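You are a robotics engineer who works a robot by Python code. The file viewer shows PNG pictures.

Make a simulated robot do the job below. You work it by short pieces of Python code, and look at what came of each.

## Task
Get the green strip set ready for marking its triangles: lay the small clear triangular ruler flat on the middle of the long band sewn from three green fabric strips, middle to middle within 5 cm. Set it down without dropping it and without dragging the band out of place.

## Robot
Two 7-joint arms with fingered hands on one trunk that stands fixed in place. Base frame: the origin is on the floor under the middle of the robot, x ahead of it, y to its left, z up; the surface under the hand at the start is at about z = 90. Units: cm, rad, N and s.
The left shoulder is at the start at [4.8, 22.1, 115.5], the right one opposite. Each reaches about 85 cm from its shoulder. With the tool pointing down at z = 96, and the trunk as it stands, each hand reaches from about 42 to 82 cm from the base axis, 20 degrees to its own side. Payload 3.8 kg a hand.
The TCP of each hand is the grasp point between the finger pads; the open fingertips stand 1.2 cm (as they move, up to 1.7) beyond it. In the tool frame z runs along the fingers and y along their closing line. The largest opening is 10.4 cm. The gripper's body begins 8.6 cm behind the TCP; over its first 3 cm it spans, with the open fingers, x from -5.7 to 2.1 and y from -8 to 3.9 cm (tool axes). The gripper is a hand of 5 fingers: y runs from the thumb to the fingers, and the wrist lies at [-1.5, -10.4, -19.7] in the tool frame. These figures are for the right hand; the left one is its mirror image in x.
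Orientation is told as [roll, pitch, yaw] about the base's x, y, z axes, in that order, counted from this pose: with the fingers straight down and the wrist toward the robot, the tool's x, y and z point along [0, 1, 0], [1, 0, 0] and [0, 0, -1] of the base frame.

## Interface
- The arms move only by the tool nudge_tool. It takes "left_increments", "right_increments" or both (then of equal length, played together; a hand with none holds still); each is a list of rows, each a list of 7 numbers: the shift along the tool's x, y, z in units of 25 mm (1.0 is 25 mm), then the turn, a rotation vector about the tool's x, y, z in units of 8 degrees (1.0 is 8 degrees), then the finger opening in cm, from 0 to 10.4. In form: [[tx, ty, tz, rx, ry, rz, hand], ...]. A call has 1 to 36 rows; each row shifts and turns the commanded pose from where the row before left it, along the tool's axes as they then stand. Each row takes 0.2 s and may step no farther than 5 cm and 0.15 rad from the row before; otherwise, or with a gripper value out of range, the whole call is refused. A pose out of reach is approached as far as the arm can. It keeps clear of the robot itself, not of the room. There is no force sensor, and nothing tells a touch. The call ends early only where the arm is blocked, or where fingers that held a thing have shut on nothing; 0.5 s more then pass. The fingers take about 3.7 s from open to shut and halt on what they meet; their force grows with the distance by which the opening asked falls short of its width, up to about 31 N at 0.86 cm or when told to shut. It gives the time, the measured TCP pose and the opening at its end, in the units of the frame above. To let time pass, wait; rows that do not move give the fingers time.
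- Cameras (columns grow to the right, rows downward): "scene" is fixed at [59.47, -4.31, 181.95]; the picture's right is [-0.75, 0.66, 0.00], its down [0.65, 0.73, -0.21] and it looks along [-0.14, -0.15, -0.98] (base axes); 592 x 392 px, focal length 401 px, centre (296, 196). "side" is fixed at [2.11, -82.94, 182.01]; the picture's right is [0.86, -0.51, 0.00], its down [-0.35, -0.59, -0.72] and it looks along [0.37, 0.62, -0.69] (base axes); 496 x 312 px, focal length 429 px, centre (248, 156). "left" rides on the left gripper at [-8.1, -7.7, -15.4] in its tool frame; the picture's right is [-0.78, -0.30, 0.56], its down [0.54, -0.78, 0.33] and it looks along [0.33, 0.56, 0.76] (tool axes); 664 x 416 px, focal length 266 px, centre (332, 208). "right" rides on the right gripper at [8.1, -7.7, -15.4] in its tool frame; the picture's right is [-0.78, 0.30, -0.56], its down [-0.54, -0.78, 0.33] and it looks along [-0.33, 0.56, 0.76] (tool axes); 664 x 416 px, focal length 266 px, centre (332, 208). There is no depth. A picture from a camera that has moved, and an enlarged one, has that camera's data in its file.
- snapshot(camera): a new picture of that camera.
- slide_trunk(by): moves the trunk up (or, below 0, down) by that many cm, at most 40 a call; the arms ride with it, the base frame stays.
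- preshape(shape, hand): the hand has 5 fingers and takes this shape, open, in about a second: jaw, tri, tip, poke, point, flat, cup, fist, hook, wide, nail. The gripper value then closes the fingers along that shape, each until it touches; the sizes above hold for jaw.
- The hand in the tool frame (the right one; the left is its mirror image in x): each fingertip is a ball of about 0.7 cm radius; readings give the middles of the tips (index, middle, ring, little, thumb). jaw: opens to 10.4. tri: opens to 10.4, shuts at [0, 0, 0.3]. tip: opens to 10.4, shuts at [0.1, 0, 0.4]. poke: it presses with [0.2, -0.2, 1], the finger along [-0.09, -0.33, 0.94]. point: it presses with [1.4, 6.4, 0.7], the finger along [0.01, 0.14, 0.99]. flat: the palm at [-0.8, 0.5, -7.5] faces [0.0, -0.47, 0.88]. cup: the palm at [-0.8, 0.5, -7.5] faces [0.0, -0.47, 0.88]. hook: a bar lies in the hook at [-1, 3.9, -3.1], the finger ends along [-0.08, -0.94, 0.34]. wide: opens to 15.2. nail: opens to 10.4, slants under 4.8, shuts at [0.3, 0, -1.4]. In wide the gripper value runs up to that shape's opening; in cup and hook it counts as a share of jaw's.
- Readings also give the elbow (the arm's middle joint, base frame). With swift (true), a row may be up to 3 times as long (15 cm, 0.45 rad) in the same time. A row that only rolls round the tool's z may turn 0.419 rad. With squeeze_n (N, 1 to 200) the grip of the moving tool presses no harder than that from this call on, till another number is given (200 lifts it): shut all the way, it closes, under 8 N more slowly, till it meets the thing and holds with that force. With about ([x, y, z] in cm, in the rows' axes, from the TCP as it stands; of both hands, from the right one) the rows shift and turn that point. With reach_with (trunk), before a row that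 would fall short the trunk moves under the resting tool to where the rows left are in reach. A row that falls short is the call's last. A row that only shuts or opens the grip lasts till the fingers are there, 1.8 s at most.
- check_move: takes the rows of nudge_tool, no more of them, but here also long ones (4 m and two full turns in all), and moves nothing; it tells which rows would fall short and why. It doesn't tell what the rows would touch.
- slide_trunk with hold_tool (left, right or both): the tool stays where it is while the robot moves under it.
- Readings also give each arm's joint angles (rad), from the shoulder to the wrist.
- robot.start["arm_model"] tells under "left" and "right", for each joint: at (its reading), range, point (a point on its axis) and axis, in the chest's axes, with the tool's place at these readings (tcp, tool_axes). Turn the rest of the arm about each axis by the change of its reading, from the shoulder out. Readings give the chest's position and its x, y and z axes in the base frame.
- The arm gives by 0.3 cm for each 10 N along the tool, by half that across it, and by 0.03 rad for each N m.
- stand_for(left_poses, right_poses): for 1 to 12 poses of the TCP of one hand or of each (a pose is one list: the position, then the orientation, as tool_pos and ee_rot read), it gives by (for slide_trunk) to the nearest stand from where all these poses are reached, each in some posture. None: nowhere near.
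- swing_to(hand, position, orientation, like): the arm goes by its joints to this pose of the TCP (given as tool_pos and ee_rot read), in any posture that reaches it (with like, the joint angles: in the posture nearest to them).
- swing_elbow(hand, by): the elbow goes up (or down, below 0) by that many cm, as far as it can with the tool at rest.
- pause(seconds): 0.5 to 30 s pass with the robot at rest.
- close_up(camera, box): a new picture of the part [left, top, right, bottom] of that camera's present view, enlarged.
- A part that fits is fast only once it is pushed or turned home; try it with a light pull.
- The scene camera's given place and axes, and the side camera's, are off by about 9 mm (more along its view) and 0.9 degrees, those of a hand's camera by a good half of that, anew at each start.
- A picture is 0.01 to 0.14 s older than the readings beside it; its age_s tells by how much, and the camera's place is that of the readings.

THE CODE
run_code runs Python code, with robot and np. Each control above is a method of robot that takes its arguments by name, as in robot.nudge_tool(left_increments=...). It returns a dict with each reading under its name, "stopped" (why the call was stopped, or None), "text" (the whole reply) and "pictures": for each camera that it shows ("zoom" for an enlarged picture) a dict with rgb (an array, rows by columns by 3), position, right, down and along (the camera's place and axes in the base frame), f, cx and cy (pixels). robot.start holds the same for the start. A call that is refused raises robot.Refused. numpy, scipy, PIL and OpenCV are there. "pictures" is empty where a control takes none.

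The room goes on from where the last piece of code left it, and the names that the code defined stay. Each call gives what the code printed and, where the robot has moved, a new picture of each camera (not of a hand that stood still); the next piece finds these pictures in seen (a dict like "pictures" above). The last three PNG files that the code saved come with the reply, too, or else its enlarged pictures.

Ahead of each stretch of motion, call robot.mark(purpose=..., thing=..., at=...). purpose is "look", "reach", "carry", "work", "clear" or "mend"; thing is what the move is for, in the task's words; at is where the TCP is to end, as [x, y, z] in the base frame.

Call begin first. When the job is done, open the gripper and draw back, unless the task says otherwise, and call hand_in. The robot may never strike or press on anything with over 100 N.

Request:
begin()

```text
The code runs in /workdir/runs/start0.
clock: 0.0
left_tool_pos: [46.88, 8.36, 108.12]
left_ee_rot: [0.001, 0.0, 0.001]
left_finger_gap: 10.35
left_shape: jaw
left_fingertips: [[-0.58, 5.84, 0.3], [1.14, 5.89, 0.46], [2.84, 6.06, 0.0], [4.26, 5.7, -1.83], [0.0, -5.89, 0.21]]
left_joint angles: [1.325, 0.531, -0.785, 2.1, 0.838, -2.011, 1.044]
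left_elbow: [29.96, 35.14, 107.5]
right_tool_pos: [45.32, -38.75, 113.26]
right_ee_rot: [0.0, 0.001, 0.0]
right_finger_gap: 10.37
right_shape: jaw
right_fingertips: [[0.65, 5.76, 0.33], [-1.01, 5.92, 0.44], [-2.79, 5.88, -0.02], [-4.31, 5.72, -1.88], [-0.03, -5.91, 0.16]]
right_joint angles: [0.344, 1.669, 0.267, 1.974, 1.587, -1.381, 0.435]
right_elbow: [6.92, -51.41, 119.29]
trunk travel left (down, up): [-23.2, 22.4]
chest position: [0.91, -0.12, 116.05]
chest axes: [[0.9911, 0.0002, -0.1328], [-0.0002, 1.0, 0.0001], [0.1328, 0.0, 0.9911]]
at 0 s; pictures: scene, right, left, side
```

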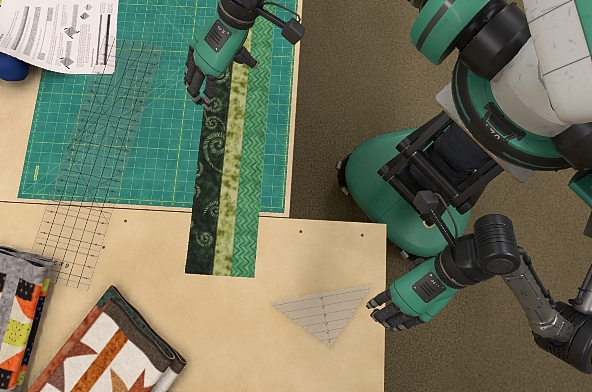

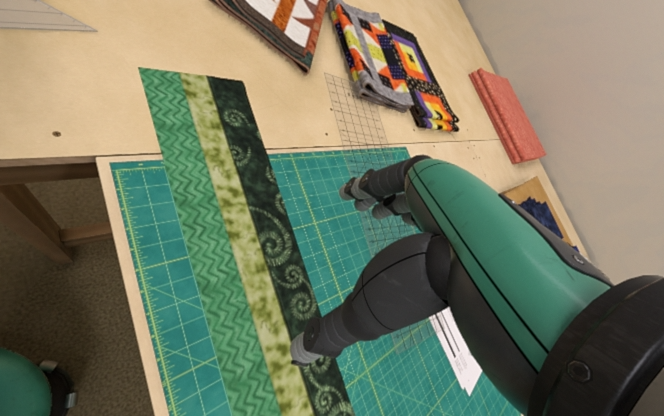

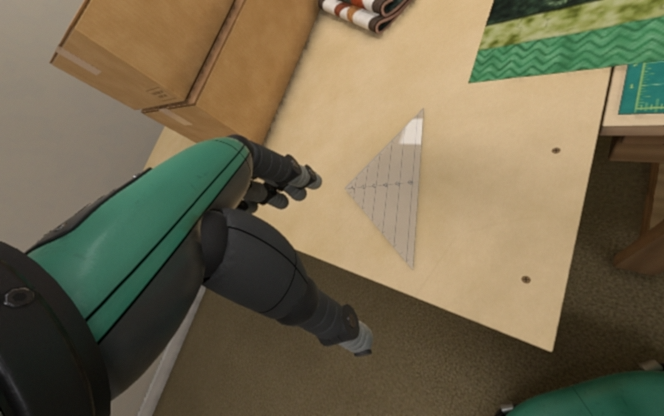

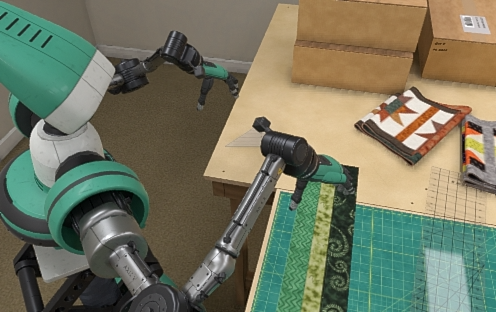

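```python
from PIL import Image
S=robot.start
print(S.keys())
for k,p in S['pictures'].items():
    print(k,{a:(b if a!='rgb' else b.shape) for a,b in p.items()})
print(S['arm_model'])
def ray(p,u,v):
    d=np.array(p['along'])+np.array(p['right'])*(u-p['cx'])/p['f']+np.array(p['down'])*(v-p['cy'])/p['f']
    return np.array(p['position'],float),d/np.linalg.norm(d)
def hit(p,u,v,z=90):
    o,d=ray(p,u,v); return o+d*(z-o[2])/d[2]
def proj(p,X):
    d=np.array(X,float)-np.array(p['position']); z=d@np.array(p['along'])
    return np.array([p['cx']+p['f']*(d@np.array(p['right']))/z,p['cy']+p['f']*(d@np.array(p['down']))/z])
z1=robot.close_up(camera='scene',box=[260,265,390,365])['pictures']['zoom']
z2=robot.close_up(camera='left',box=[310,90,470,290])['pictures']['zoom']
z3=robot.close_up(camera='side',box=[190,100,310,190])['pictures']['zoom']
for z in (z1,z2,z3): print({a:(b if a!='rgb' else b.shape) for a,b in z.items()})
```

```text
dict_keys(['stopped', 'text', 'clock', 'left_tool_pos', 'left_ee_rot', 'left_finger_gap', 'left_shape', 'left_fingertips', 'left_joint angles', 'left_elbow', 'right_tool_pos', 'right_ee_rot', 'right_finger_gap', 'right_shape', 'right_fingertips', 'right_joint angles', 'right_elbow', 'trunk travel left (down, up)', 'chest position', 'chest axes', 'pictures', 'arm_model'])
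scene {'position': array([ 59.47,  -4.31, 181.95]), 'right': array([-0.7509,  0.6604,  0.    ]), 'down': array([ 0.6462,  0.7348, -0.2063]), 'along': array([-0.1362, -0.1549, -0.9785]), 'f': 401.4, 'cx': 296.0, 'cy': 196.0, 'age_s': 0.076, 'rgb': (392, 592, 3)}
right {'position': array([ 37.53, -30.54, 128.63]), 'right': array([ 0.2974, -0.7755,  0.5569]), 'down': array([-0.7765, -0.5359, -0.3315]), 'along': array([ 0.5555, -0.3339, -0.7616]), 'f': 265.9, 'cx': 332.0, 'cy': 208.0, 'age_s': 0.046, 'rgb': (416, 664, 3)}
left {'position': array([3.9140e+01, 1.0000e-01, 1.2338e+02]), 'right': array([-0.2951, -0.7762, -0.5572]), 'down': array([-0.7773,  0.5342, -0.3323]), 'along': array([ 0.5556,  0.335 , -0.7609]), 'f': 265.9, 'cx': 332.0, 'cy': 208.0, 'age_s': 0.033, 'rgb': (416, 664, 3)}
side {'position': array([  2.11, -82.94, 182.01]), 'right': array([ 0.8586, -0.5126,  0.    ]), 'down': array([-0.3546, -0.594 , -0.7221]), 'along': array([ 0.3702,  0.62  , -0.6918]), 'f': 428.6, 'cx': 248.0, 'cy': 156.0, 'age_s': 0.091, 'rgb': (312, 496, 3)}
{'left': {'at': [1.32436, 0.53128, -0.78522, 2.09963, 0.83828, -2.0101, 1.04301], 'range': [[-1.15192, 2.96706], [-0.40143, 2.56563], [-2.56563, 2.56563], [0.03491, 2.51327], [-2.86234, 2.86234], [-2.00713, 2.00713], [-3.00197, 3.00197]], 'point': [[3.97, 15.22, 0.02], [3.97, 22.12, 0.02], [11.3, 26.56, -1.82], [29.93, 35.11, -4.35], [33.12, 27.29, 2.55], [33.72, 9.85, 16.44], [37.58, 9.85, 12.52]], 'axis': [[0.0, -1.0, 0.0001], [0.2437, 0.0001, 0.9698], [-0.8362, -0.5066, 0.2102], [0.1751, -0.6098, -0.773], [-0.0269, 0.7818, -0.6229], [-0.6146, -0.5043, -0.6065], [-0.7021, -0.0007, 0.7121]], 'slides': [False, False, False, False, False, False, False], 'tcp': [46.68, 8.36, -1.73], 'tool_axes': [[-0.0011, 1.0, 0.0], [0.9912, 0.0011, 0.1322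], [0.1322, 0.0001, -0.9912]]}, 'right': {'at': [0.34348, 1.66836, 0.26686, 1.97327, 1.58633, -1.38003, 0.43459], 'range': [[-1.15192, 2.96706], [-0.40143, 2.56563], [-2.56563, 2.56563], [0.03491, 2.51327], [-2.86234, 2.86234], [-2.00713, 2.00713], [-3.00197, 3.00197]], 'point': [[3.97, -15.2, 0.02], [3.97, -22.1, 0.02], [3.68, -30.82, 0.83], [5.44, -51.09, 4.4], [14.35, -49.43, 10.46], [31.45, -40.21, 21.4], [35.32, -40.21, 17.49]], 'axis': [[0.0, -1.0, 0.0001], [-0.9415, 0.0, -0.337], [-0.0329, -0.9952, 0.0918], [-0.5719, 0.0941, 0.8149], [0.7671, 0.4135, 0.4905], [0.2997, -0.907, 0.2959], [0.7024, -0.0001, -0.7118]], 'slides': [False, False, False, False, False, False, False], 'tcp': [44.42, -38.71, 3.24], 'tool_axes': [[-0.0001, 1.0, -0.0002], [0.9912, 0.0001, 0.1326], [0.1326, -0.0002, -0.9912]]}}
{'position': array([ 59.47,  -4.31, 181.95]), 'right': array([-0.7509,  0.6604,  0.    ]), 'down': array([ 0.6462,  0.7348, -0.2063]), 'along': array([-0.1362, -0.1549, -0.9785]), 'f': 1573.4, 'cx': 182.3, 'cy': -270.5, 'age_s': 0.076, 'rgb': (392, 592, 3)}
{'position': array([3.9140e+01, 1.0000e-01, 1.2338e+02]), 'right': array([-0.2951, -0.7762, -0.5572]), 'down': array([-0.7773,  0.5342, -0.3323]), 'along': array([ 0.5556,  0.335 , -0.7609]), 'f': 553.1, 'cx': 211.4, 'cy': 245.4, 'age_s': 0.033, 'rgb': (416, 664, 3)}
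{'position': array([  2.11, -82.94, 182.01]), 'right': array([ 0.8586, -0.5126,  0.    ]), 'down': array([-0.3546, -0.594 , -0.7221]), 'along': array([ 0.3702,  0.62  , -0.6918]), 'f': 1485.8, 'cx': 241.1, 'cy': 194.1, 'age_s': 0.091, 'rgb': (312, 496, 3)}
at 0 s; pictures: 002_zoom.png, 003_zoom.png, 004_zoom.png
```

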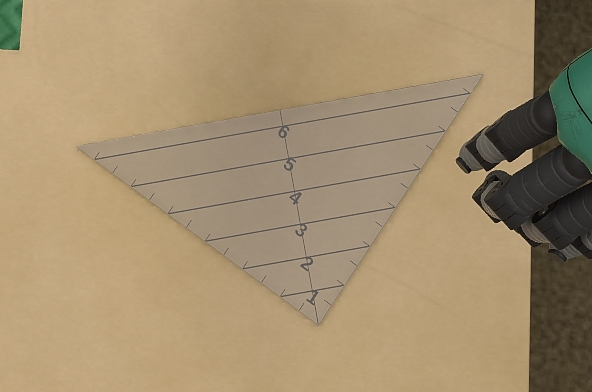

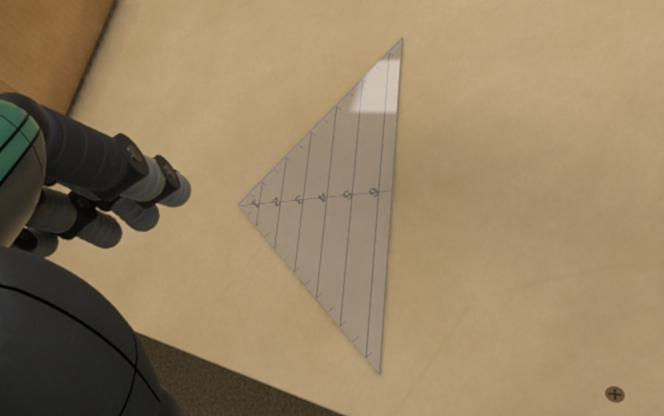

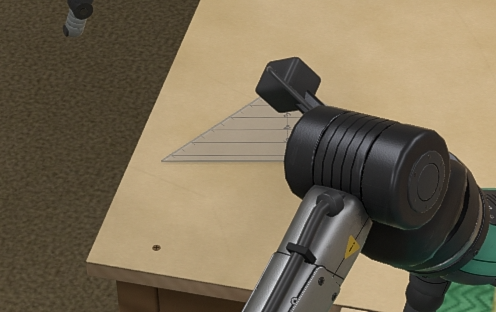

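```python
np.set_printoptions(precision=2,suppress=True)
def tri(obs):
    A=np.zeros((3,3));b=np.zeros(3)
    R=[ray(*o) for o in obs]
    for o,d in R:
        M=np.eye(3)-np.outer(d,d);A+=M;b+=M@o
    X=np.linalg.solve(A,b)
    return X,[round(float(np.linalg.norm(np.cross(X-o,d))),2) for o,d in R]
P=S['pictures']
print('A',tri([(z1,78,148),(z2,402,38)]))
print('A',tri([(z1,78,148),(z2,402,38),(P['right'],98,30)]))
print('B',tri([(z1,483,73),(z2,380,375),(z3,161,161)]))
print('C',tri([(z1,319,325),(z2,238,205)]))
for n,o in dict(A=[(z1,78,148),(z2,402,38),(P['right'],98,30)],B=[(z1,483,73),(z2,380,375),(z3,161,161)],C=[(z1,319,325),(z2,238,205)],
  corner=[(P['scene'],386,224),(P['left'],553,351),(z3,87,262)],
  band1=[(P['scene'],254,278),(P['left'],469,82),(P['right'],139,68)],
  band2=[(P['scene'],185,273),(P['right'],243,81),(P['side'],358,167)],
  screw=[(P['scene'],362,235),(P['left'],526,280),(z3,156,247)],
  screw2=[(P['scene'],301,232),(P['left'],556,151),(P['right'],57,133)],
  ).items():
    print(n,tri(o),[hit(*a) for a in o])
print('edge',hit(P['scene'],384,390),hit(P['left'],300,253),hit(P['side'],278,5))
print('band',hit(P['scene'],274,10),hit(P['scene'],216,10),hit(P['side'],280,311),hit(P['side'],347,311))
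for k in P:
    Image.fromarray(P[k]['rgb']).resize((P[k]['rgb'].shape[1]*2,P[k]['rgb'].shape[0]*2),Image.LANCZOS).save(f's_{k}.png') if k!='left' else None
```

```text
A (array([66.83, -4.71, 92.63]), [0.12, 0.12])
A (array([67.05, -4.85, 91.76]), [0.28, 0.41, 0.37])
B (array([47.59,  7.34, 90.24]), [0.56, 0.83, 0.47])
C (array([63.16, 10.72, 92.7 ]), [0.22, 0.22])
A (array([67.05, -4.85, 91.76]), [0.28, 0.41, 0.37]) [array([67.07, -4.6 , 90.  ]), array([69.18, -5.25, 90.  ]), array([68.05, -4.01, 90.  ])]
B (array([47.59,  7.34, 90.24]), [0.56, 0.83, 0.47]) [array([47.02,  7.52, 90.  ]), array([48.52,  7.5 , 90.  ]), array([47.29,  7.05, 90.  ])]
C (array([63.16, 10.72, 92.7 ]), [0.22, 0.22]) [array([63.22, 11.41, 90.  ]), array([65.3 , 11.41, 90.  ])]
corner (array([35.95, -0.38, 89.62]), [0.62, 0.6, 0.16]) [array([35.44, -0.2 , 90.  ]), array([36.58, -0.44, 90.  ]), array([35.74, -0.93, 90.  ])]
band1 (array([ 66.11, -11.09,  91.52]), [0.23, 0.5, 0.47]) [array([ 66.17, -10.97,  90.  ]), array([ 68.07, -11.82,  90.  ]), array([ 66.7 , -10.62,  90.  ])]
band2 (array([ 77.02, -21.93,  90.69]), [0.03, 0.18, 0.17]) [array([ 77.12, -22.06,  90.  ]), array([ 77.98, -21.65,  90.  ]), array([ 77.43, -21.65,  90.  ])]
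screw (array([41.88, -2.16, 90.06]), [0.55, 0.69, 0.28]) [array([41.34, -2.  , 90.  ]), array([42.59, -2.2 , 90.  ]), array([41.66, -2.38, 90.  ])]
screw2 (array([ 51.72, -11.79,  91.48]), [0.25, 0.42, 0.3]) [array([ 51.39, -11.76,  90.  ]), array([ 52.78, -12.38,  90.  ]), array([ 52.03, -11.31,  90.  ])]
edge [60.45 25.11 90.  ] [59.59 23.19 90.  ] [118.91  83.96  90.  ]
band [ 18.39 -59.67  90.  ] [ 29.69 -69.61  90.  ] [ 31.66 -47.51  90.  ] [ 44.62 -55.25  90.  ]
at 0 s; pictures: s_scene.png, s_right.png, s_side.png
```

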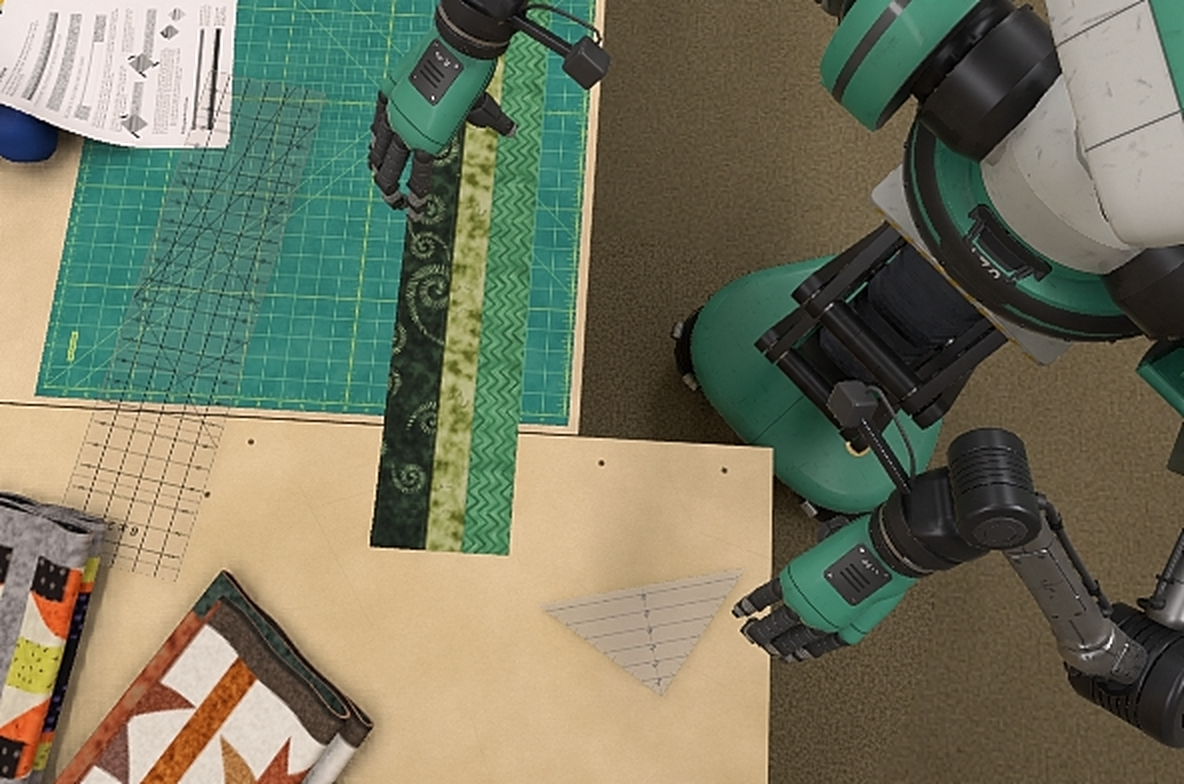

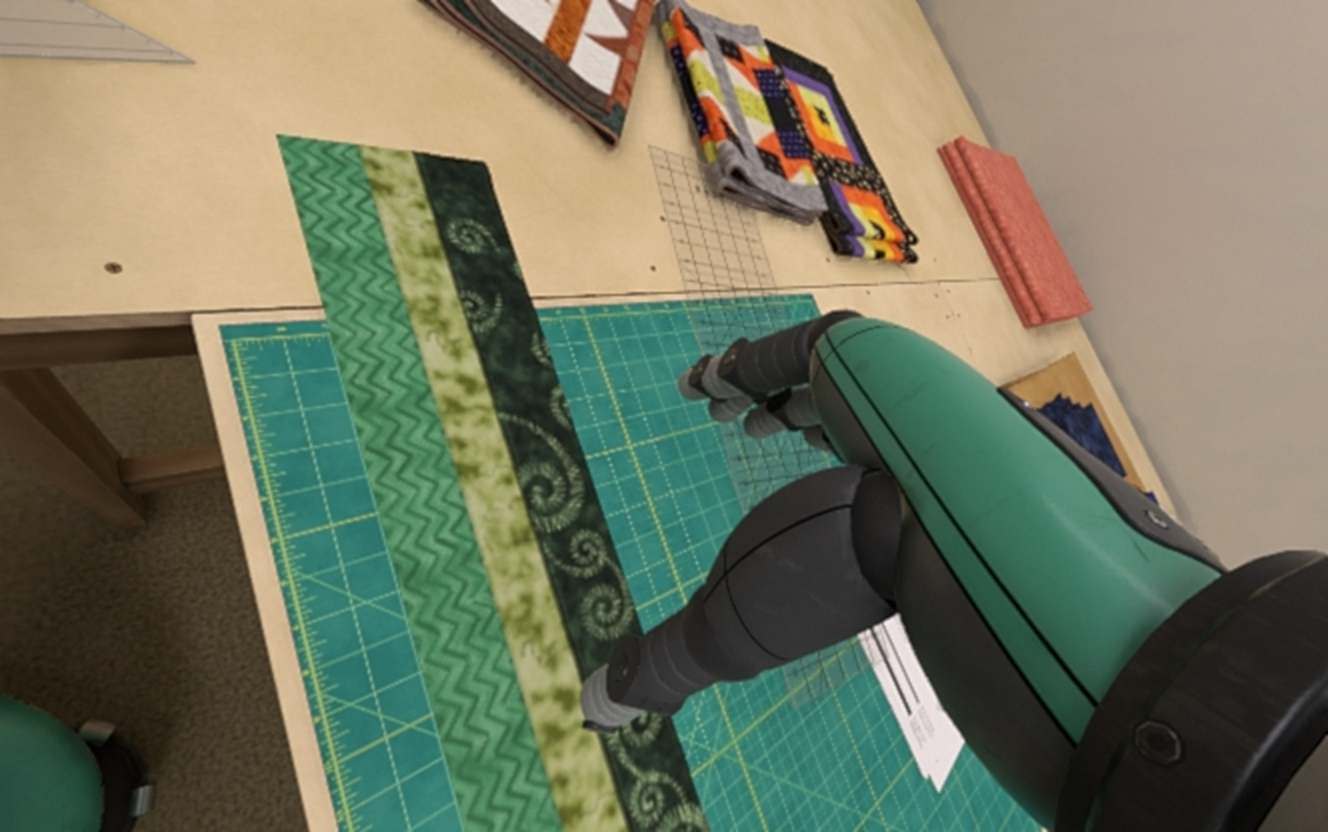

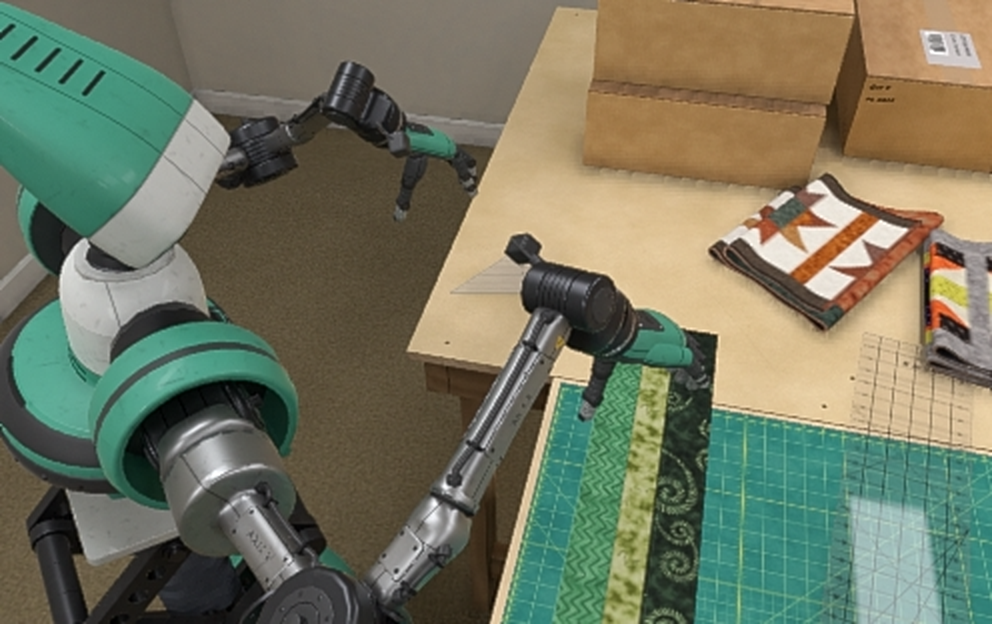

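```python
a=robot.close_up(camera='left',box=[240,145,350,215])['pictures']['zoom']
b=robot.close_up(camera='left',box=[290,295,400,365])['pictures']['zoom']
c=robot.close_up(camera='right',box=[0,0,110,69])['pictures']['zoom']
```

```text
at 0 s; pictures: 005_zoom.png, 006_zoom.png, 007_zoom.png
```

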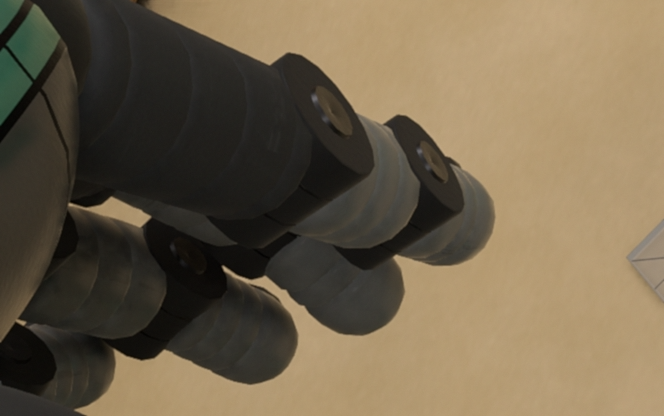

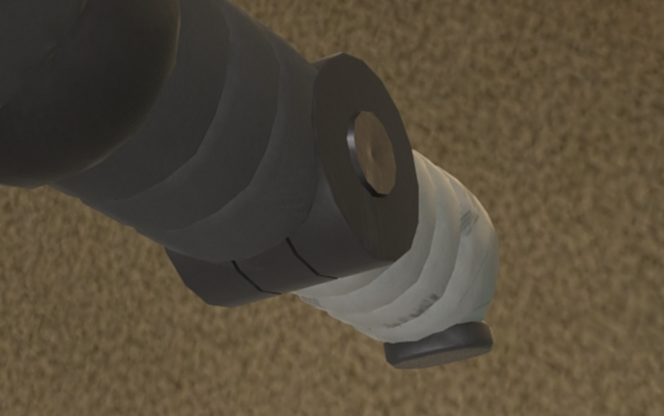

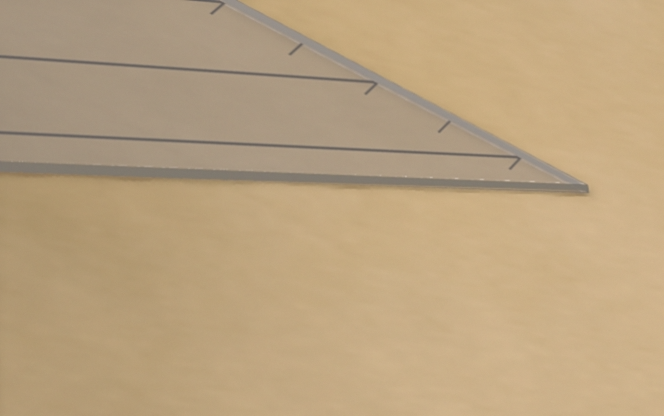

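```python
a2=robot.close_up(camera='side',box=[175,55,265,115])['pictures']['zoom']
b2=robot.close_up(camera='left',box=[350,215,460,285])['pictures']['zoom']
c2=robot.close_up(camera='right',box=[260,305,370,375])['pictures']['zoom']
```

```text
at 0 s; pictures: 008_zoom.png, 009_zoom.png, 010_zoom.png
```

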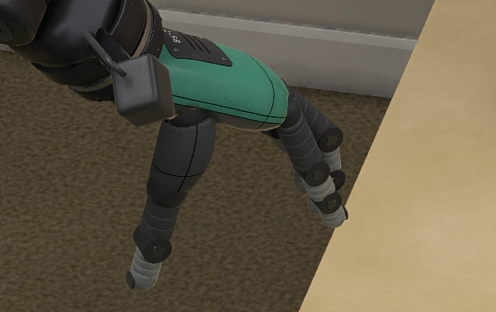

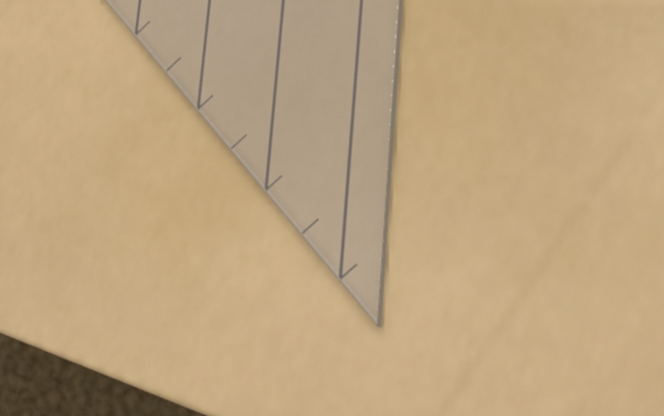

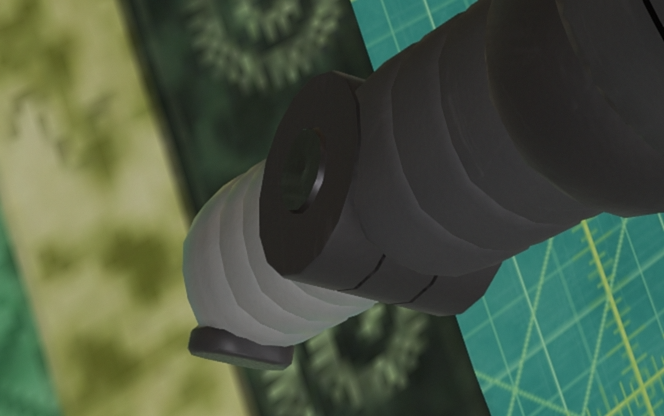

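```python
import cv2
from scipy.spatial.transform import Rotation as Rot
from scipy.optimize import least_squares
R0=np.array([[0,1,0],[1,0,0],[0,0,-1.]]).T
def Rof(rpy): return Rot.from_euler('xyz',rpy).as_matrix()@R0
def rpy_of(R): return Rot.from_matrix(R@R0.T).as_euler('xyz')
def pose(r,h): return np.array(r[h+'_tool_pos'],float),Rof(r[h+'_ee_rot'])
def tips(r,h):
    p,R=pose(r,h); return p+np.array(r[h+'_fingertips'])@R.T
for t in tips(S,'left'): print(proj(a,t),proj(b,t),proj(a2,t),proj(z1,t))
for t in tips(S,'right'): print(proj(c2,t))
# mosaics of enlarged patches round the features
def patch(cam,u,v,w=12):
    H,W=P[cam]['rgb'].shape[:2]
    bw,bh=W/6,H/6
    l=min(max(u-bw/2,0),W-bw);t=min(max(v-bh/2,0),H-bh)
    return robot.close_up(camera=cam,box=[l,t,l+bw,t+bh])['pictures']['zoom']
def z2full(z,full,u,v): return (full['cx']+(u-z['cx'])*full['f']/z['f'],full['cy']+(v-z['cy'])*full['f']/z['f'])
def full2z(z,full,u,v): return z2full(full,z,u,v)
feat={
 'A':dict(scene=z2full(z1,P['scene'],78,148),left=z2full(z2,P['left'],402,38),right=z2full(c,P['right'],588,186)),
 'B':dict(scene=z2full(z1,P['scene'],483,73),left=z2full(b2,P['left'],379,325),side=z2full(z3,P['side'],161,161)),
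 'C':dict(scene=z2full(z1,P['scene'],319,325),left=z2full(a,P['left'],627,258)),
 'corner':dict(scene=(386,224),left=(553,351),side=z2full(z3,P['side'],87,262)),
 'band1':dict(scene=(254.5,277.5),left=(469,82),right=(138.5,67.5)),
 'band2':dict(scene=(185,273),right=(243,81),side=(358.5,167)),
 'screw':dict(scene=(362,235),left=(526,280),side=z2full(z3,P['side'],156,247)),
 'screw2':dict(scene=(300.5,231.5),left=(556,151),right=(56.5,133.5)),
 'screw3':dict(scene=(125.5,220.5),right=(326.5,134),side=(412,203)),
 'mat1':dict(scene=(284,212.5),left=(618,113),right=(109.5,162.5),side=(280,191.5)),
 'mat2':dict(scene=(17.5,197.5),right=(406,147)),
}
def mosaic(feat,Pp,name):
    tiles=[]
    for n,o in feat.items():
        for cam,(u,v) in o.items():
            z=patch(cam,u,v); uu,vv=full2z(z,Pp[cam],u,v)
            M=np.float32([[1,0,80-uu],[0,1,80-vv]])
            t=cv2.warpAffine(np.ascontiguousarray(z['rgb']),M,(160,160))
            for d in ((1,0),(-1,0),(0,1),(0,-1)): cv2.line(t,(80+6*d[0],80+6*d[1]),(80+16*d[0],80+16*d[1]),(255,0,0),1)
            cv2.putText(t,n+' '+cam,(2,12),0,0.45,(0,0,255),1); tiles.append(t)
    while len(tiles)%8: tiles.append(np.zeros((160,160,3),np.uint8))
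    Image.fromarray(np.vstack([np.hstack(tiles[i:i+8]) for i in range(0,len(tiles),8)])).save(name)
mosaic(feat,P,'mos.png')
```

```text
[458.11 282.32] [ 160.91 -609.08] [339.75 202.91] [469.28 165.15]
[373.23 350.33] [  76.03 -541.07] [325.56 189.77] [493.97 195.1 ]
[263.88 393.53] [ -33.32 -497.87] [313.36 167.48] [519.38 228.05]
[103.62 425.55] [-193.58 -465.85] [294.94 130.5 ] [556.64 252.12]
[ 721.16 1198.11] [423.96 306.71] [149.04 260.71] [661.63   1.89]
[ 515.27 -667.21]
[ 601.15 -608.57]
[ 711.36 -550.99]
[ 879.96 -526.76]
[261.37 243.35]
at 0 s; pictures: mos.png
```

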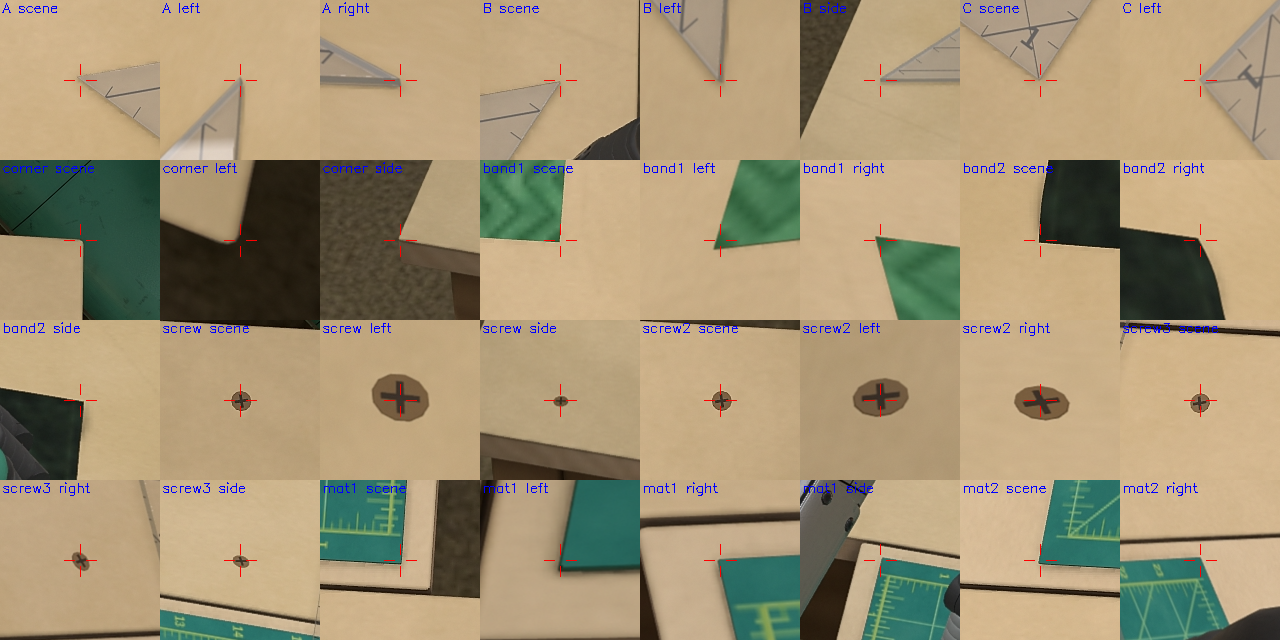

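```python
def adj(n,cam,du,dv): u,v=feat[n][cam]; feat[n][cam]=(u+du/6,v+dv/6)
adj('band1','left',-6,8);adj('band1','right',-4,-3);adj('band2','scene',-1,2);adj('band2','right',-2,-1);adj('band2','side',3,2)
adj('screw','left',0,-2);adj('screw2','left',0,-2);adj('screw2','right',2,3);adj('screw2','scene',2,1);adj('screw3','scene',0,3)
adj('mat1','scene',1,3);adj('mat1','left',0,9);adj('mat1','side',2,-2);adj('mat2','scene',0,3);adj('mat2','right',0,-2)
adj('corner','scene',3,0);adj('corner','left',-2,7);adj('corner','side',-3,0)
za=robot.close_up(camera='right',box=[325,165,435,235])['pictures']['zoom']
zb=robot.close_up(camera='side',box=[275,160,365,220])['pictures']['zoom']
zc=robot.close_up(camera='scene',box=[170,45,270,115])['pictures']['zoom']
for t in tips(S,'right'): print(proj(za,t),proj(zb,t),proj(zc,t))
```

```text
[128.97 164.79] [326.87 119.2 ] [234.61 358.73]
[214.85 223.43] [354.96 144.77] [200.04 327.87]
[325.06 281.01] [383.95 165.4 ] [164.09 283.36]
[493.66 305.24] [413.15 160.57] [124.65 221.56]
[-124.93 1075.35] [109.11 237.51] [492.13 127.81]
at 0 s; pictures: 043_zoom.png, 044_zoom.png, 045_zoom.png
```

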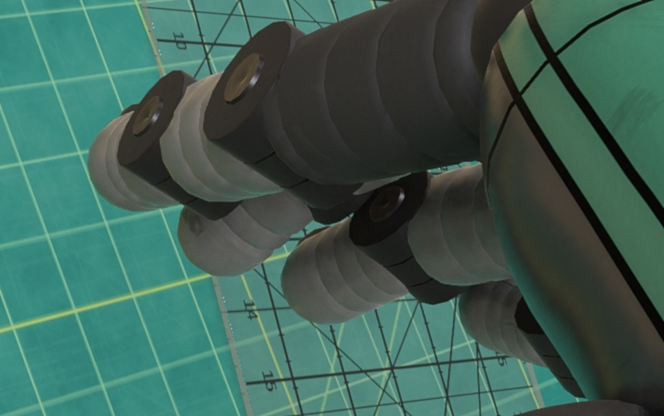

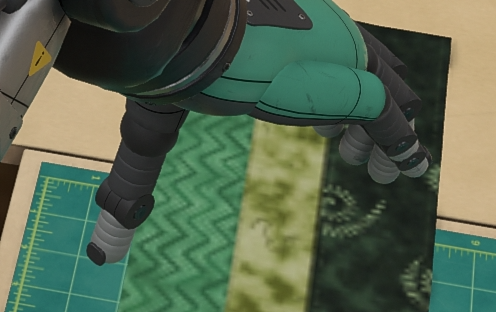

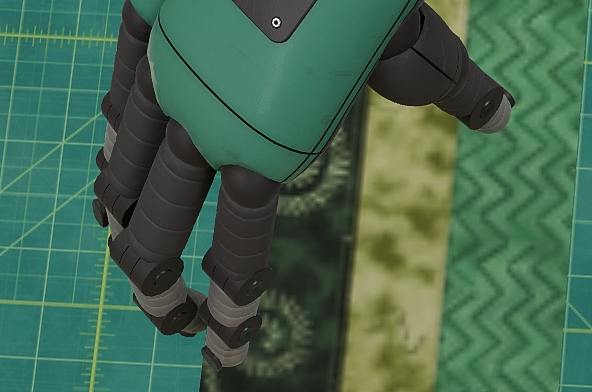

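```python
TL,TR=tips(S,'left'),tips(S,'right')
known=[('left',a,TL[0],(447,218)),('left',a,TL[1],(353,285)),('left',a,TL[2],(246,333)),('left',a,TL[3],(63,364)),('left',b,TL[4],(426,268)),
('right',za,TR[0],(136,163)),('right',za,TR[1],(227,228)),('right',za,TR[2],(331,274)),('right',za,TR[3],(510,305)),('right',c2,TR[4],(260,267)),
('side',a2,TL[4],(143,276)),('side',a2,TL[0],(335,217)),('side',zb,TR[4],(110,248)),('side',zb,TR[2],(383,169)),('side',zb,TR[1],(354,151)),('side',zb,TR[3],(414,163)),
('scene',zc,TR[0],(229,350)),('scene',zc,TR[4],(490,113)),('scene',z1,TL[0],(475,157))]
cams=['scene','side','left','right']
def corr(p,x):
    C=np.array([p['right'],p['down'],p['along']]).T
    C2=C@Rot.from_rotvec(x[3:6]).as_matrix()
    q=dict(p);q['position']=np.array(p['position'])+C@x[:3];q['right'],q['down'],q['along']=C2.T;return q
dz=dict(A=.2,B=.2,C=.2,corner=-.05,band1=.15,band2=.15,screw=0,screw2=0,screw3=0,mat1=.2,mat2=.2)
obs=[(n,cam,P[cam],uv) for n,o in feat.items() for cam,uv in o.items()]
def BA(obs,known):
    names=sorted(set(o[0] for o in obs))
    x0=np.r_[np.zeros(24),90,np.concatenate([hit([o for o in obs if o[0]==n][0][2],*[o for o in obs if o[0]==n][0][3])[:2] for n in names])]
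    def res(x):
        r=[]
        for n,cam,p,uv in obs:
            i=cams.index(cam);j=names.index(n)
            X=np.r_[x[25+2*j:27+2*j],x[24]+dz[n]]
            r+=list((proj(corr(p,x[6*i:6*i+6]),X)-uv)*P[cam]['f']/p['f']/0.4)
        for cam,p,X,uv in known:
            i=cams.index(cam);q=corr(p,x[6*i:6*i+6])
            d=(X-q['position'])@q['along']
            r+=list((proj(q,X)-uv)*d/p['f']/0.1)
        for i in range(4):
            s=1 if i<2 else .6
            r+=list(x[6*i:6*i+3]/(np.array([.5,.5,.9])*s))+list(x[6*i+3:6*i+6]/(0.01*s))
        return np.array(r)
    so=least_squares(res,x0);cov=np.linalg.inv(so.jac.T@so.jac)
    print('cost',so.cost,len(so.fun)-len(x0),'h',so.x[24],np.sqrt(cov[24,24]))
    CX={c_:so.x[6*i:6*i+6] for i,c_ in enumerate(cams)}
    for k,v in CX.items(): print(k,v[:3],np.degrees(v[3:]))
    F={n:np.r_[so.x[25+2*j:27+2*j],so.x[24]+dz[n]] for j,n in enumerate(names)}
    return CX,F,so.x[24]
CX,F,h=BA(obs,known)
for k,v in F.items(): print(k,v)
n_=np.linalg.norm
print(n_(F['A']-F['B']),n_(F['A']-F['C']),n_(F['B']-F['C']),n_(F['band1']-F['band2']),n_(F['mat1']-F['mat2']))
sc=corr(P['scene'],CX['scene'])
for uv in [(386.5,224),(289,217.5),(384,390),(302,2),(274,10),(260,200),(191,200)]: print(uv,hit(sc,*uv,h))
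```

```text
cost 19.579032697330703 79 h 90.2095974959952 0.13672201601974246
scene [ 0.23 -0.3   0.42] [-0.53 -0.28  0.36]
side [0.25 0.02 0.06] [ 0.31 -0.07  0.8 ]
left [-0.    0.73  0.63] [-0.22  0.47 -0.05]
right [-0.07 -0.07  0.27] [-0.17 -0.03  0.18]
A [67.58 -4.59 90.41]
B [47.78  7.63 90.41]
C [63.82 11.39 90.41]
band1 [ 66.49 -10.79  90.36]
band2 [ 77.51 -21.86  90.36]
corner [36.12  0.07 90.16]
mat1 [ 51.97 -17.33  90.41]
mat2 [ 95.94 -61.2   90.41]
screw [42.06 -1.74 90.21]
screw2 [ 51.96 -11.61  90.21]
screw3 [ 80.47 -40.16  90.21]
23.262814165295076 16.419818789720765 16.47391627205053 15.622786943063709 62.11368574399012
(386.5, 224) [36.14  0.11 90.21]
(289, 217.5) [ 51.8  -15.84  90.21]
(384, 390) [61.15 25.11 90.21]
(302, 2) [ 12.29 -55.56  90.21]
(274, 10) [ 19.17 -58.62  90.21]
(260, 200) [ 54.11 -23.39  90.21]
(191, 200) [ 66.08 -34.05  90.21]
at 0 s; pictures: none, as the robot has not moved
```

```python
AM=S['arm_model']
CH_p=np.array(S['chest position']);CH_R=np.array(S['chest axes']).T
def fk(hand,q,dzt=0):
    m=AM[hand];T=np.eye(4);pts=[]
    for i in range(7):
        ax=np.array(m['axis'][i]);pt=np.array(m['point'][i])
        pts.append((T@np.r_[pt,1])[:3])
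        R=Rot.from_rotvec(ax/n_(ax)*(q[i]-m['at'][i])).as_matrix()
        M=np.eye(4);M[:3,:3]=R;M[:3,3]=pt-R@pt;T=T@M
    o=CH_p+[0,0,dzt]
    return o+CH_R@(T@np.r_[m['tcp'],1])[:3],CH_R@T[:3,:3]@np.array(m['tool_axes']).T,o+np.array(pts)@CH_R.T
def ik(hand,p,R,q0,dzt=0,w=0.3):
    lo,hi=np.array(AM[hand]['range']).T
    q0=np.clip(q0,lo+1e-3,hi-1e-3)
    def res(q):
        pp,RR,_=fk(hand,q,dzt)
        mg=np.maximum(0,0.25-np.minimum(q-lo,hi-q))
        return np.r_[(pp-p)*3,Rot.from_matrix(RR@R.T).as_rotvec()*100,w*(q-q0),2*mg]
    s=least_squares(res,q0,bounds=(lo,hi));return s.x,n_(s.fun[:6])
def Rsup(head,phi):
    # thumb on top; fingers point along heading, tilted down by phi
    a_,f_=np.radians(head),np.radians(phi)
    u=np.array([np.cos(a_),np.sin(a_),0]);up=np.array([0,0,1.])
    z=u*np.cos(f_)-up*np.sin(f_);y=-up*np.cos(f_)-u*np.sin(f_)
    return np.array([np.cross(y,z),y,z]).T
print(fk('right',S['right_joint angles'])[0])
def L(x): return [float(v) for v in x]
rng=np.random.default_rng(0)
for nm,p,R in [('pinch31',[40,-9,90.3],Rsup(31,0)),('pinch44',[41.5,-10.5,90.3],Rsup(44,0)),('pinch44/10',[41.5,-10.5,90.3],Rsup(44,10)),('lay',[30,-62,95],Rsup(68,22)),('lay2',[30,-62,95],Rsup(68,40)),('lay3',[36,-46,95],Rsup(-112,25)),('lay4',[27,-54,95],Rsup(0,25))]:
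    print(nm,rpy_of(R),robot.stand_for(right_poses=[L(p)+L(rpy_of(R))])['text'])
    for dzt in (0,15):
        out=[]
        lo,hi=np.array(AM['right']['range']).T
        for k in range(8):
            q,e=ik('right',np.array(p),R,lo+(hi-lo)*rng.random(7),dzt,w=0.02)
            if e<0.3: out.append((np.minimum(q-lo,hi-q).min(),q))
        out.sort(key=lambda t:-t[0])
        for m,q in out[:3]: print('  ',dzt,round(m,2),q,'elbow',fk('right',q,dzt)[2][3],'wrist',fk('right',q,dzt)[2][5])
```

```text
[ 45.34 -38.8  113.38]
solution.py:74: UserWarning: Gimbal lock detected. Setting third angle to zero since it is not possible to uniquely determine all angles.
pinch31 [2.6  1.57 0.  ] by: 10.0
   15 0.36 [ 0.89  1.03 -1.81  2.15 -0.48 -0.76 -1.57] elbow [ 16.36 -45.73 117.25] wrist [ 22.32 -17.88 100.74]
   15 0.0 [ 2.97  2.38  2.5   2.15 -0.11 -0.56 -2.55] elbow [  0.37 -41.14 108.55] wrist [ 22.31 -17.88 100.73]
pinch44 [2.37 1.57 0.  ] by: 0.0
   0 0.04 [ 0.12  1.27 -0.56  2.48  0.57 -0.61 -2.69] elbow [  7.26 -49.62 105.27] wrist [ 26.27 -23.13 100.73]
   0 0.04 [-0.9   1.99  0.38  2.48 -0.14 -0.46 -1.55] elbow [ 17.3  -48.47 119.73] wrist [ 26.28 -23.13 100.74]
   0 0.04 [-0.27  0.4  -0.05  2.48  0.73 -1.13  2.75] elbow [ -2.9  -33.57  89.6 ] wrist [ 26.27 -23.12 100.73]
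   15 0.44 [ 0.46  1.13 -1.24  2.08 -0.11 -0.33 -2.19] elbow [ 10.61 -47.38 116.56] wrist [ 26.27 -23.13 100.73]
   15 0.44 [-0.25  0.68 -0.36  2.08 -2.42  0.54 -0.36] elbow [ -1.22 -39.78 107.82] wrist [ 26.28 -23.12 100.75]
   15 0.25 [-0.09  0.9  -0.59  2.08 -2.61  0.41  0.03] elbow [  2.94 -43.99 110.94] wrist [ 26.27 -23.12 100.75]
pinch44/10 [-0.    1.4  -2.37] by: 0.0
   0 0.02 [ 1.21  1.36 -1.55  2.49 -2.42  0.72  0.63] elbow [ 12.95 -50.11 111.3 ] wrist [ 27.8  -21.65 104.01]
   0 0.02 [-0.13  0.24 -0.07  2.49  0.58 -1.5   2.75] elbow [  0.35 -28.88  87.31] wrist [ 27.79 -21.65 104.  ]
   0 0.02 [-0.13  0.24 -0.07  2.49  0.58 -1.5   2.75] elbow [  0.35 -28.88  87.31] wrist [ 27.79 -21.65 104.  ]
   15 0.36 [-0.27  0.39 -0.2   2.14  0.6  -0.96  2.65] elbow [ -3.23 -32.7  104.34] wrist [ 27.78 -21.65 104.  ]
   15 0.31 [-0.31 -0.1   0.02  2.14  0.5  -1.2   2.22] elbow [ -5.05 -19.49 103.04] wrist [ 27.78 -21.65 104.  ]
   15 0.25 [-0.31  0.01 -0.02  2.14 -2.61  1.15 -0.83] elbow [ -5.1  -22.35 102.93] wrist [ 27.8  -21.66 104.01]
lay [ 0.    1.19 -1.95] by: -10.0
   0 0.42 [ 2.33  0.79  2.02  1.12 -2.27 -1.58  0.35] elbow [ 20.77 -44.79 125.48] wrist [ 23.22 -74.76 112.07]
   0 0.4 [ 1.45  1.82 -1.53  1.12  2.23 -1.6   1.21] elbow [  0.65 -51.25 116.74] wrist [ 23.22 -74.76 112.07]
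   0 0.38 [ 1.58  1.82 -1.61  1.11 -0.96  1.63 -1.92] elbow [  0.52 -51.25 115.95] wrist [ 23.23 -74.77 112.07]
   15 0.7 [ 0.72  1.58 -1.37  0.88 -0.5   1.3  -2.27] elbow [  6.86 -51.44 128.55] wrist [ 23.22 -74.77 112.06]
   15 0.25 [-0.9   1.83 -0.28  0.88  0.1   1.26 -2.5 ] elbow [ 12.04 -50.66 131.5 ] wrist [ 23.22 -74.77 112.06]
   15 0.25 [ 1.67  0.87  2.32  0.88 -1.89 -1.54  0.29] elbow [ 21.93 -45.95 127.96] wrist [ 23.23 -74.76 112.07]
lay2 [ 0.    0.87 -1.95] by: 0.0
   0 0.44 [ 1.59  1.9  -1.5   1.4  -1.3   1.57 -1.69] elbow [ -1.8  -50.79 116.51] wrist [ 25.47 -69.23 115.67]
   0 0.25 [ 1.75  0.41  1.6   1.4  -1.59 -1.76  0.15] elbow [ 30.37 -36.68 116.76] wrist [ 25.47 -69.22 115.68]
   0 0.24 [-0.9   1.21  1.27  1.4   1.58 -1.76  1.47] elbow [ -1.24 -50.56 110.9 ] wrist [ 25.46 -69.22 115.68]
   15 0.81 [ 1.09  1.75 -1.58  1.27 -1.    1.08 -1.88] elbow [  2.94 -51.48 131.84] wrist [ 25.47 -69.23 115.67]
   15 0.79 [ 0.46  1.78 -1.11  1.27 -0.8   1.   -1.96] elbow [  4.98 -51.34 134.23] wrist [ 25.47 -69.23 115.67]
   15 0.73 [ 1.43  1.76 -1.83  1.27 -1.1   1.13 -1.85] elbow [  2.08 -51.44 130.52] wrist [ 25.47 -69.23 115.67]
lay3 [-0.    1.13  1.19] by: 0.0
   0 0.25 [-0.37  2.32  0.1   1.96  1.75 -1.3  -0.58] elbow [ 17.12 -43.48 131.64] wrist [ 42.43 -34.08 112.8 ]
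   0 0.25 [-0.37  2.32  0.1   1.96 -1.39  1.31  2.56] elbow [ 17.13 -43.47 131.63] wrist [ 42.44 -34.08 112.8 ]
   0 0.24 [ 2.3   1.3  -2.32  1.96 -1.76  1.77  2.56] elbow [ 14.27 -49.74 119.5 ] wrist [ 42.44 -34.08 112.8 ]
   15 0.37 [ 1.51  1.23 -1.86  1.8  -2.01  1.55  2.64] elbow [ 16.84 -48.82 127.32] wrist [ 42.44 -34.08 112.8 ]
   15 0.35 [ 1.12  1.24 -1.4   1.8   1.02 -1.65 -0.56] elbow [ 15.32 -48.9  124.19] wrist [ 42.43 -34.08 112.8 ]
   15 0.25 [ 0.75  1.19 -0.95  1.8  -2.24  1.76  2.51] elbow [ 13.86 -48.37 120.71] wrist [ 42.44 -34.08 112.8 ]
lay4 [0.   1.13 3.14] by: 0.0
   0 0.24 [-0.9   0.54  1.34  2.27 -1.74  1.44 -0.32] elbow [-15.1  -39.65 102.9 ] wrist [ 13.54 -52.5  112.8 ]
   0 0.24 [ 2.72  0.27  1.87  2.27  1.42  0.92 -2.41] elbow [ 20.07 -32.76 138.32] wrist [ 13.53 -52.5  112.79]
   0 0.24 [ 1.79  0.06  1.69  2.27 -1.21 -1.76  0.82] elbow [ 33.73 -26.98 117.82] wrist [ 13.54 -52.49 112.8 ]
   15 0.42 [ 0.73  2.13 -1.66  2.1  -0.91  0.05 -0.7 ] elbow [ -2.74 -48.52 141.13] wrist [ 13.54 -52.5  112.8 ]
   15 0.41 [-0.34  0.12  1.07  2.1   0.85 -1.56  2.38] elbow [ -7.07 -28.23 104.4 ] wrist [ 13.53 -52.49 112.8 ]
   15 0.31 [ 2.05  0.45  2.21  2.1   2.01  1.16 -2.69] elbow [ 29.19 -37.15 137.35] wrist [ 13.53 -52.5  112.79]
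at 0 s; pictures: scene, side
```

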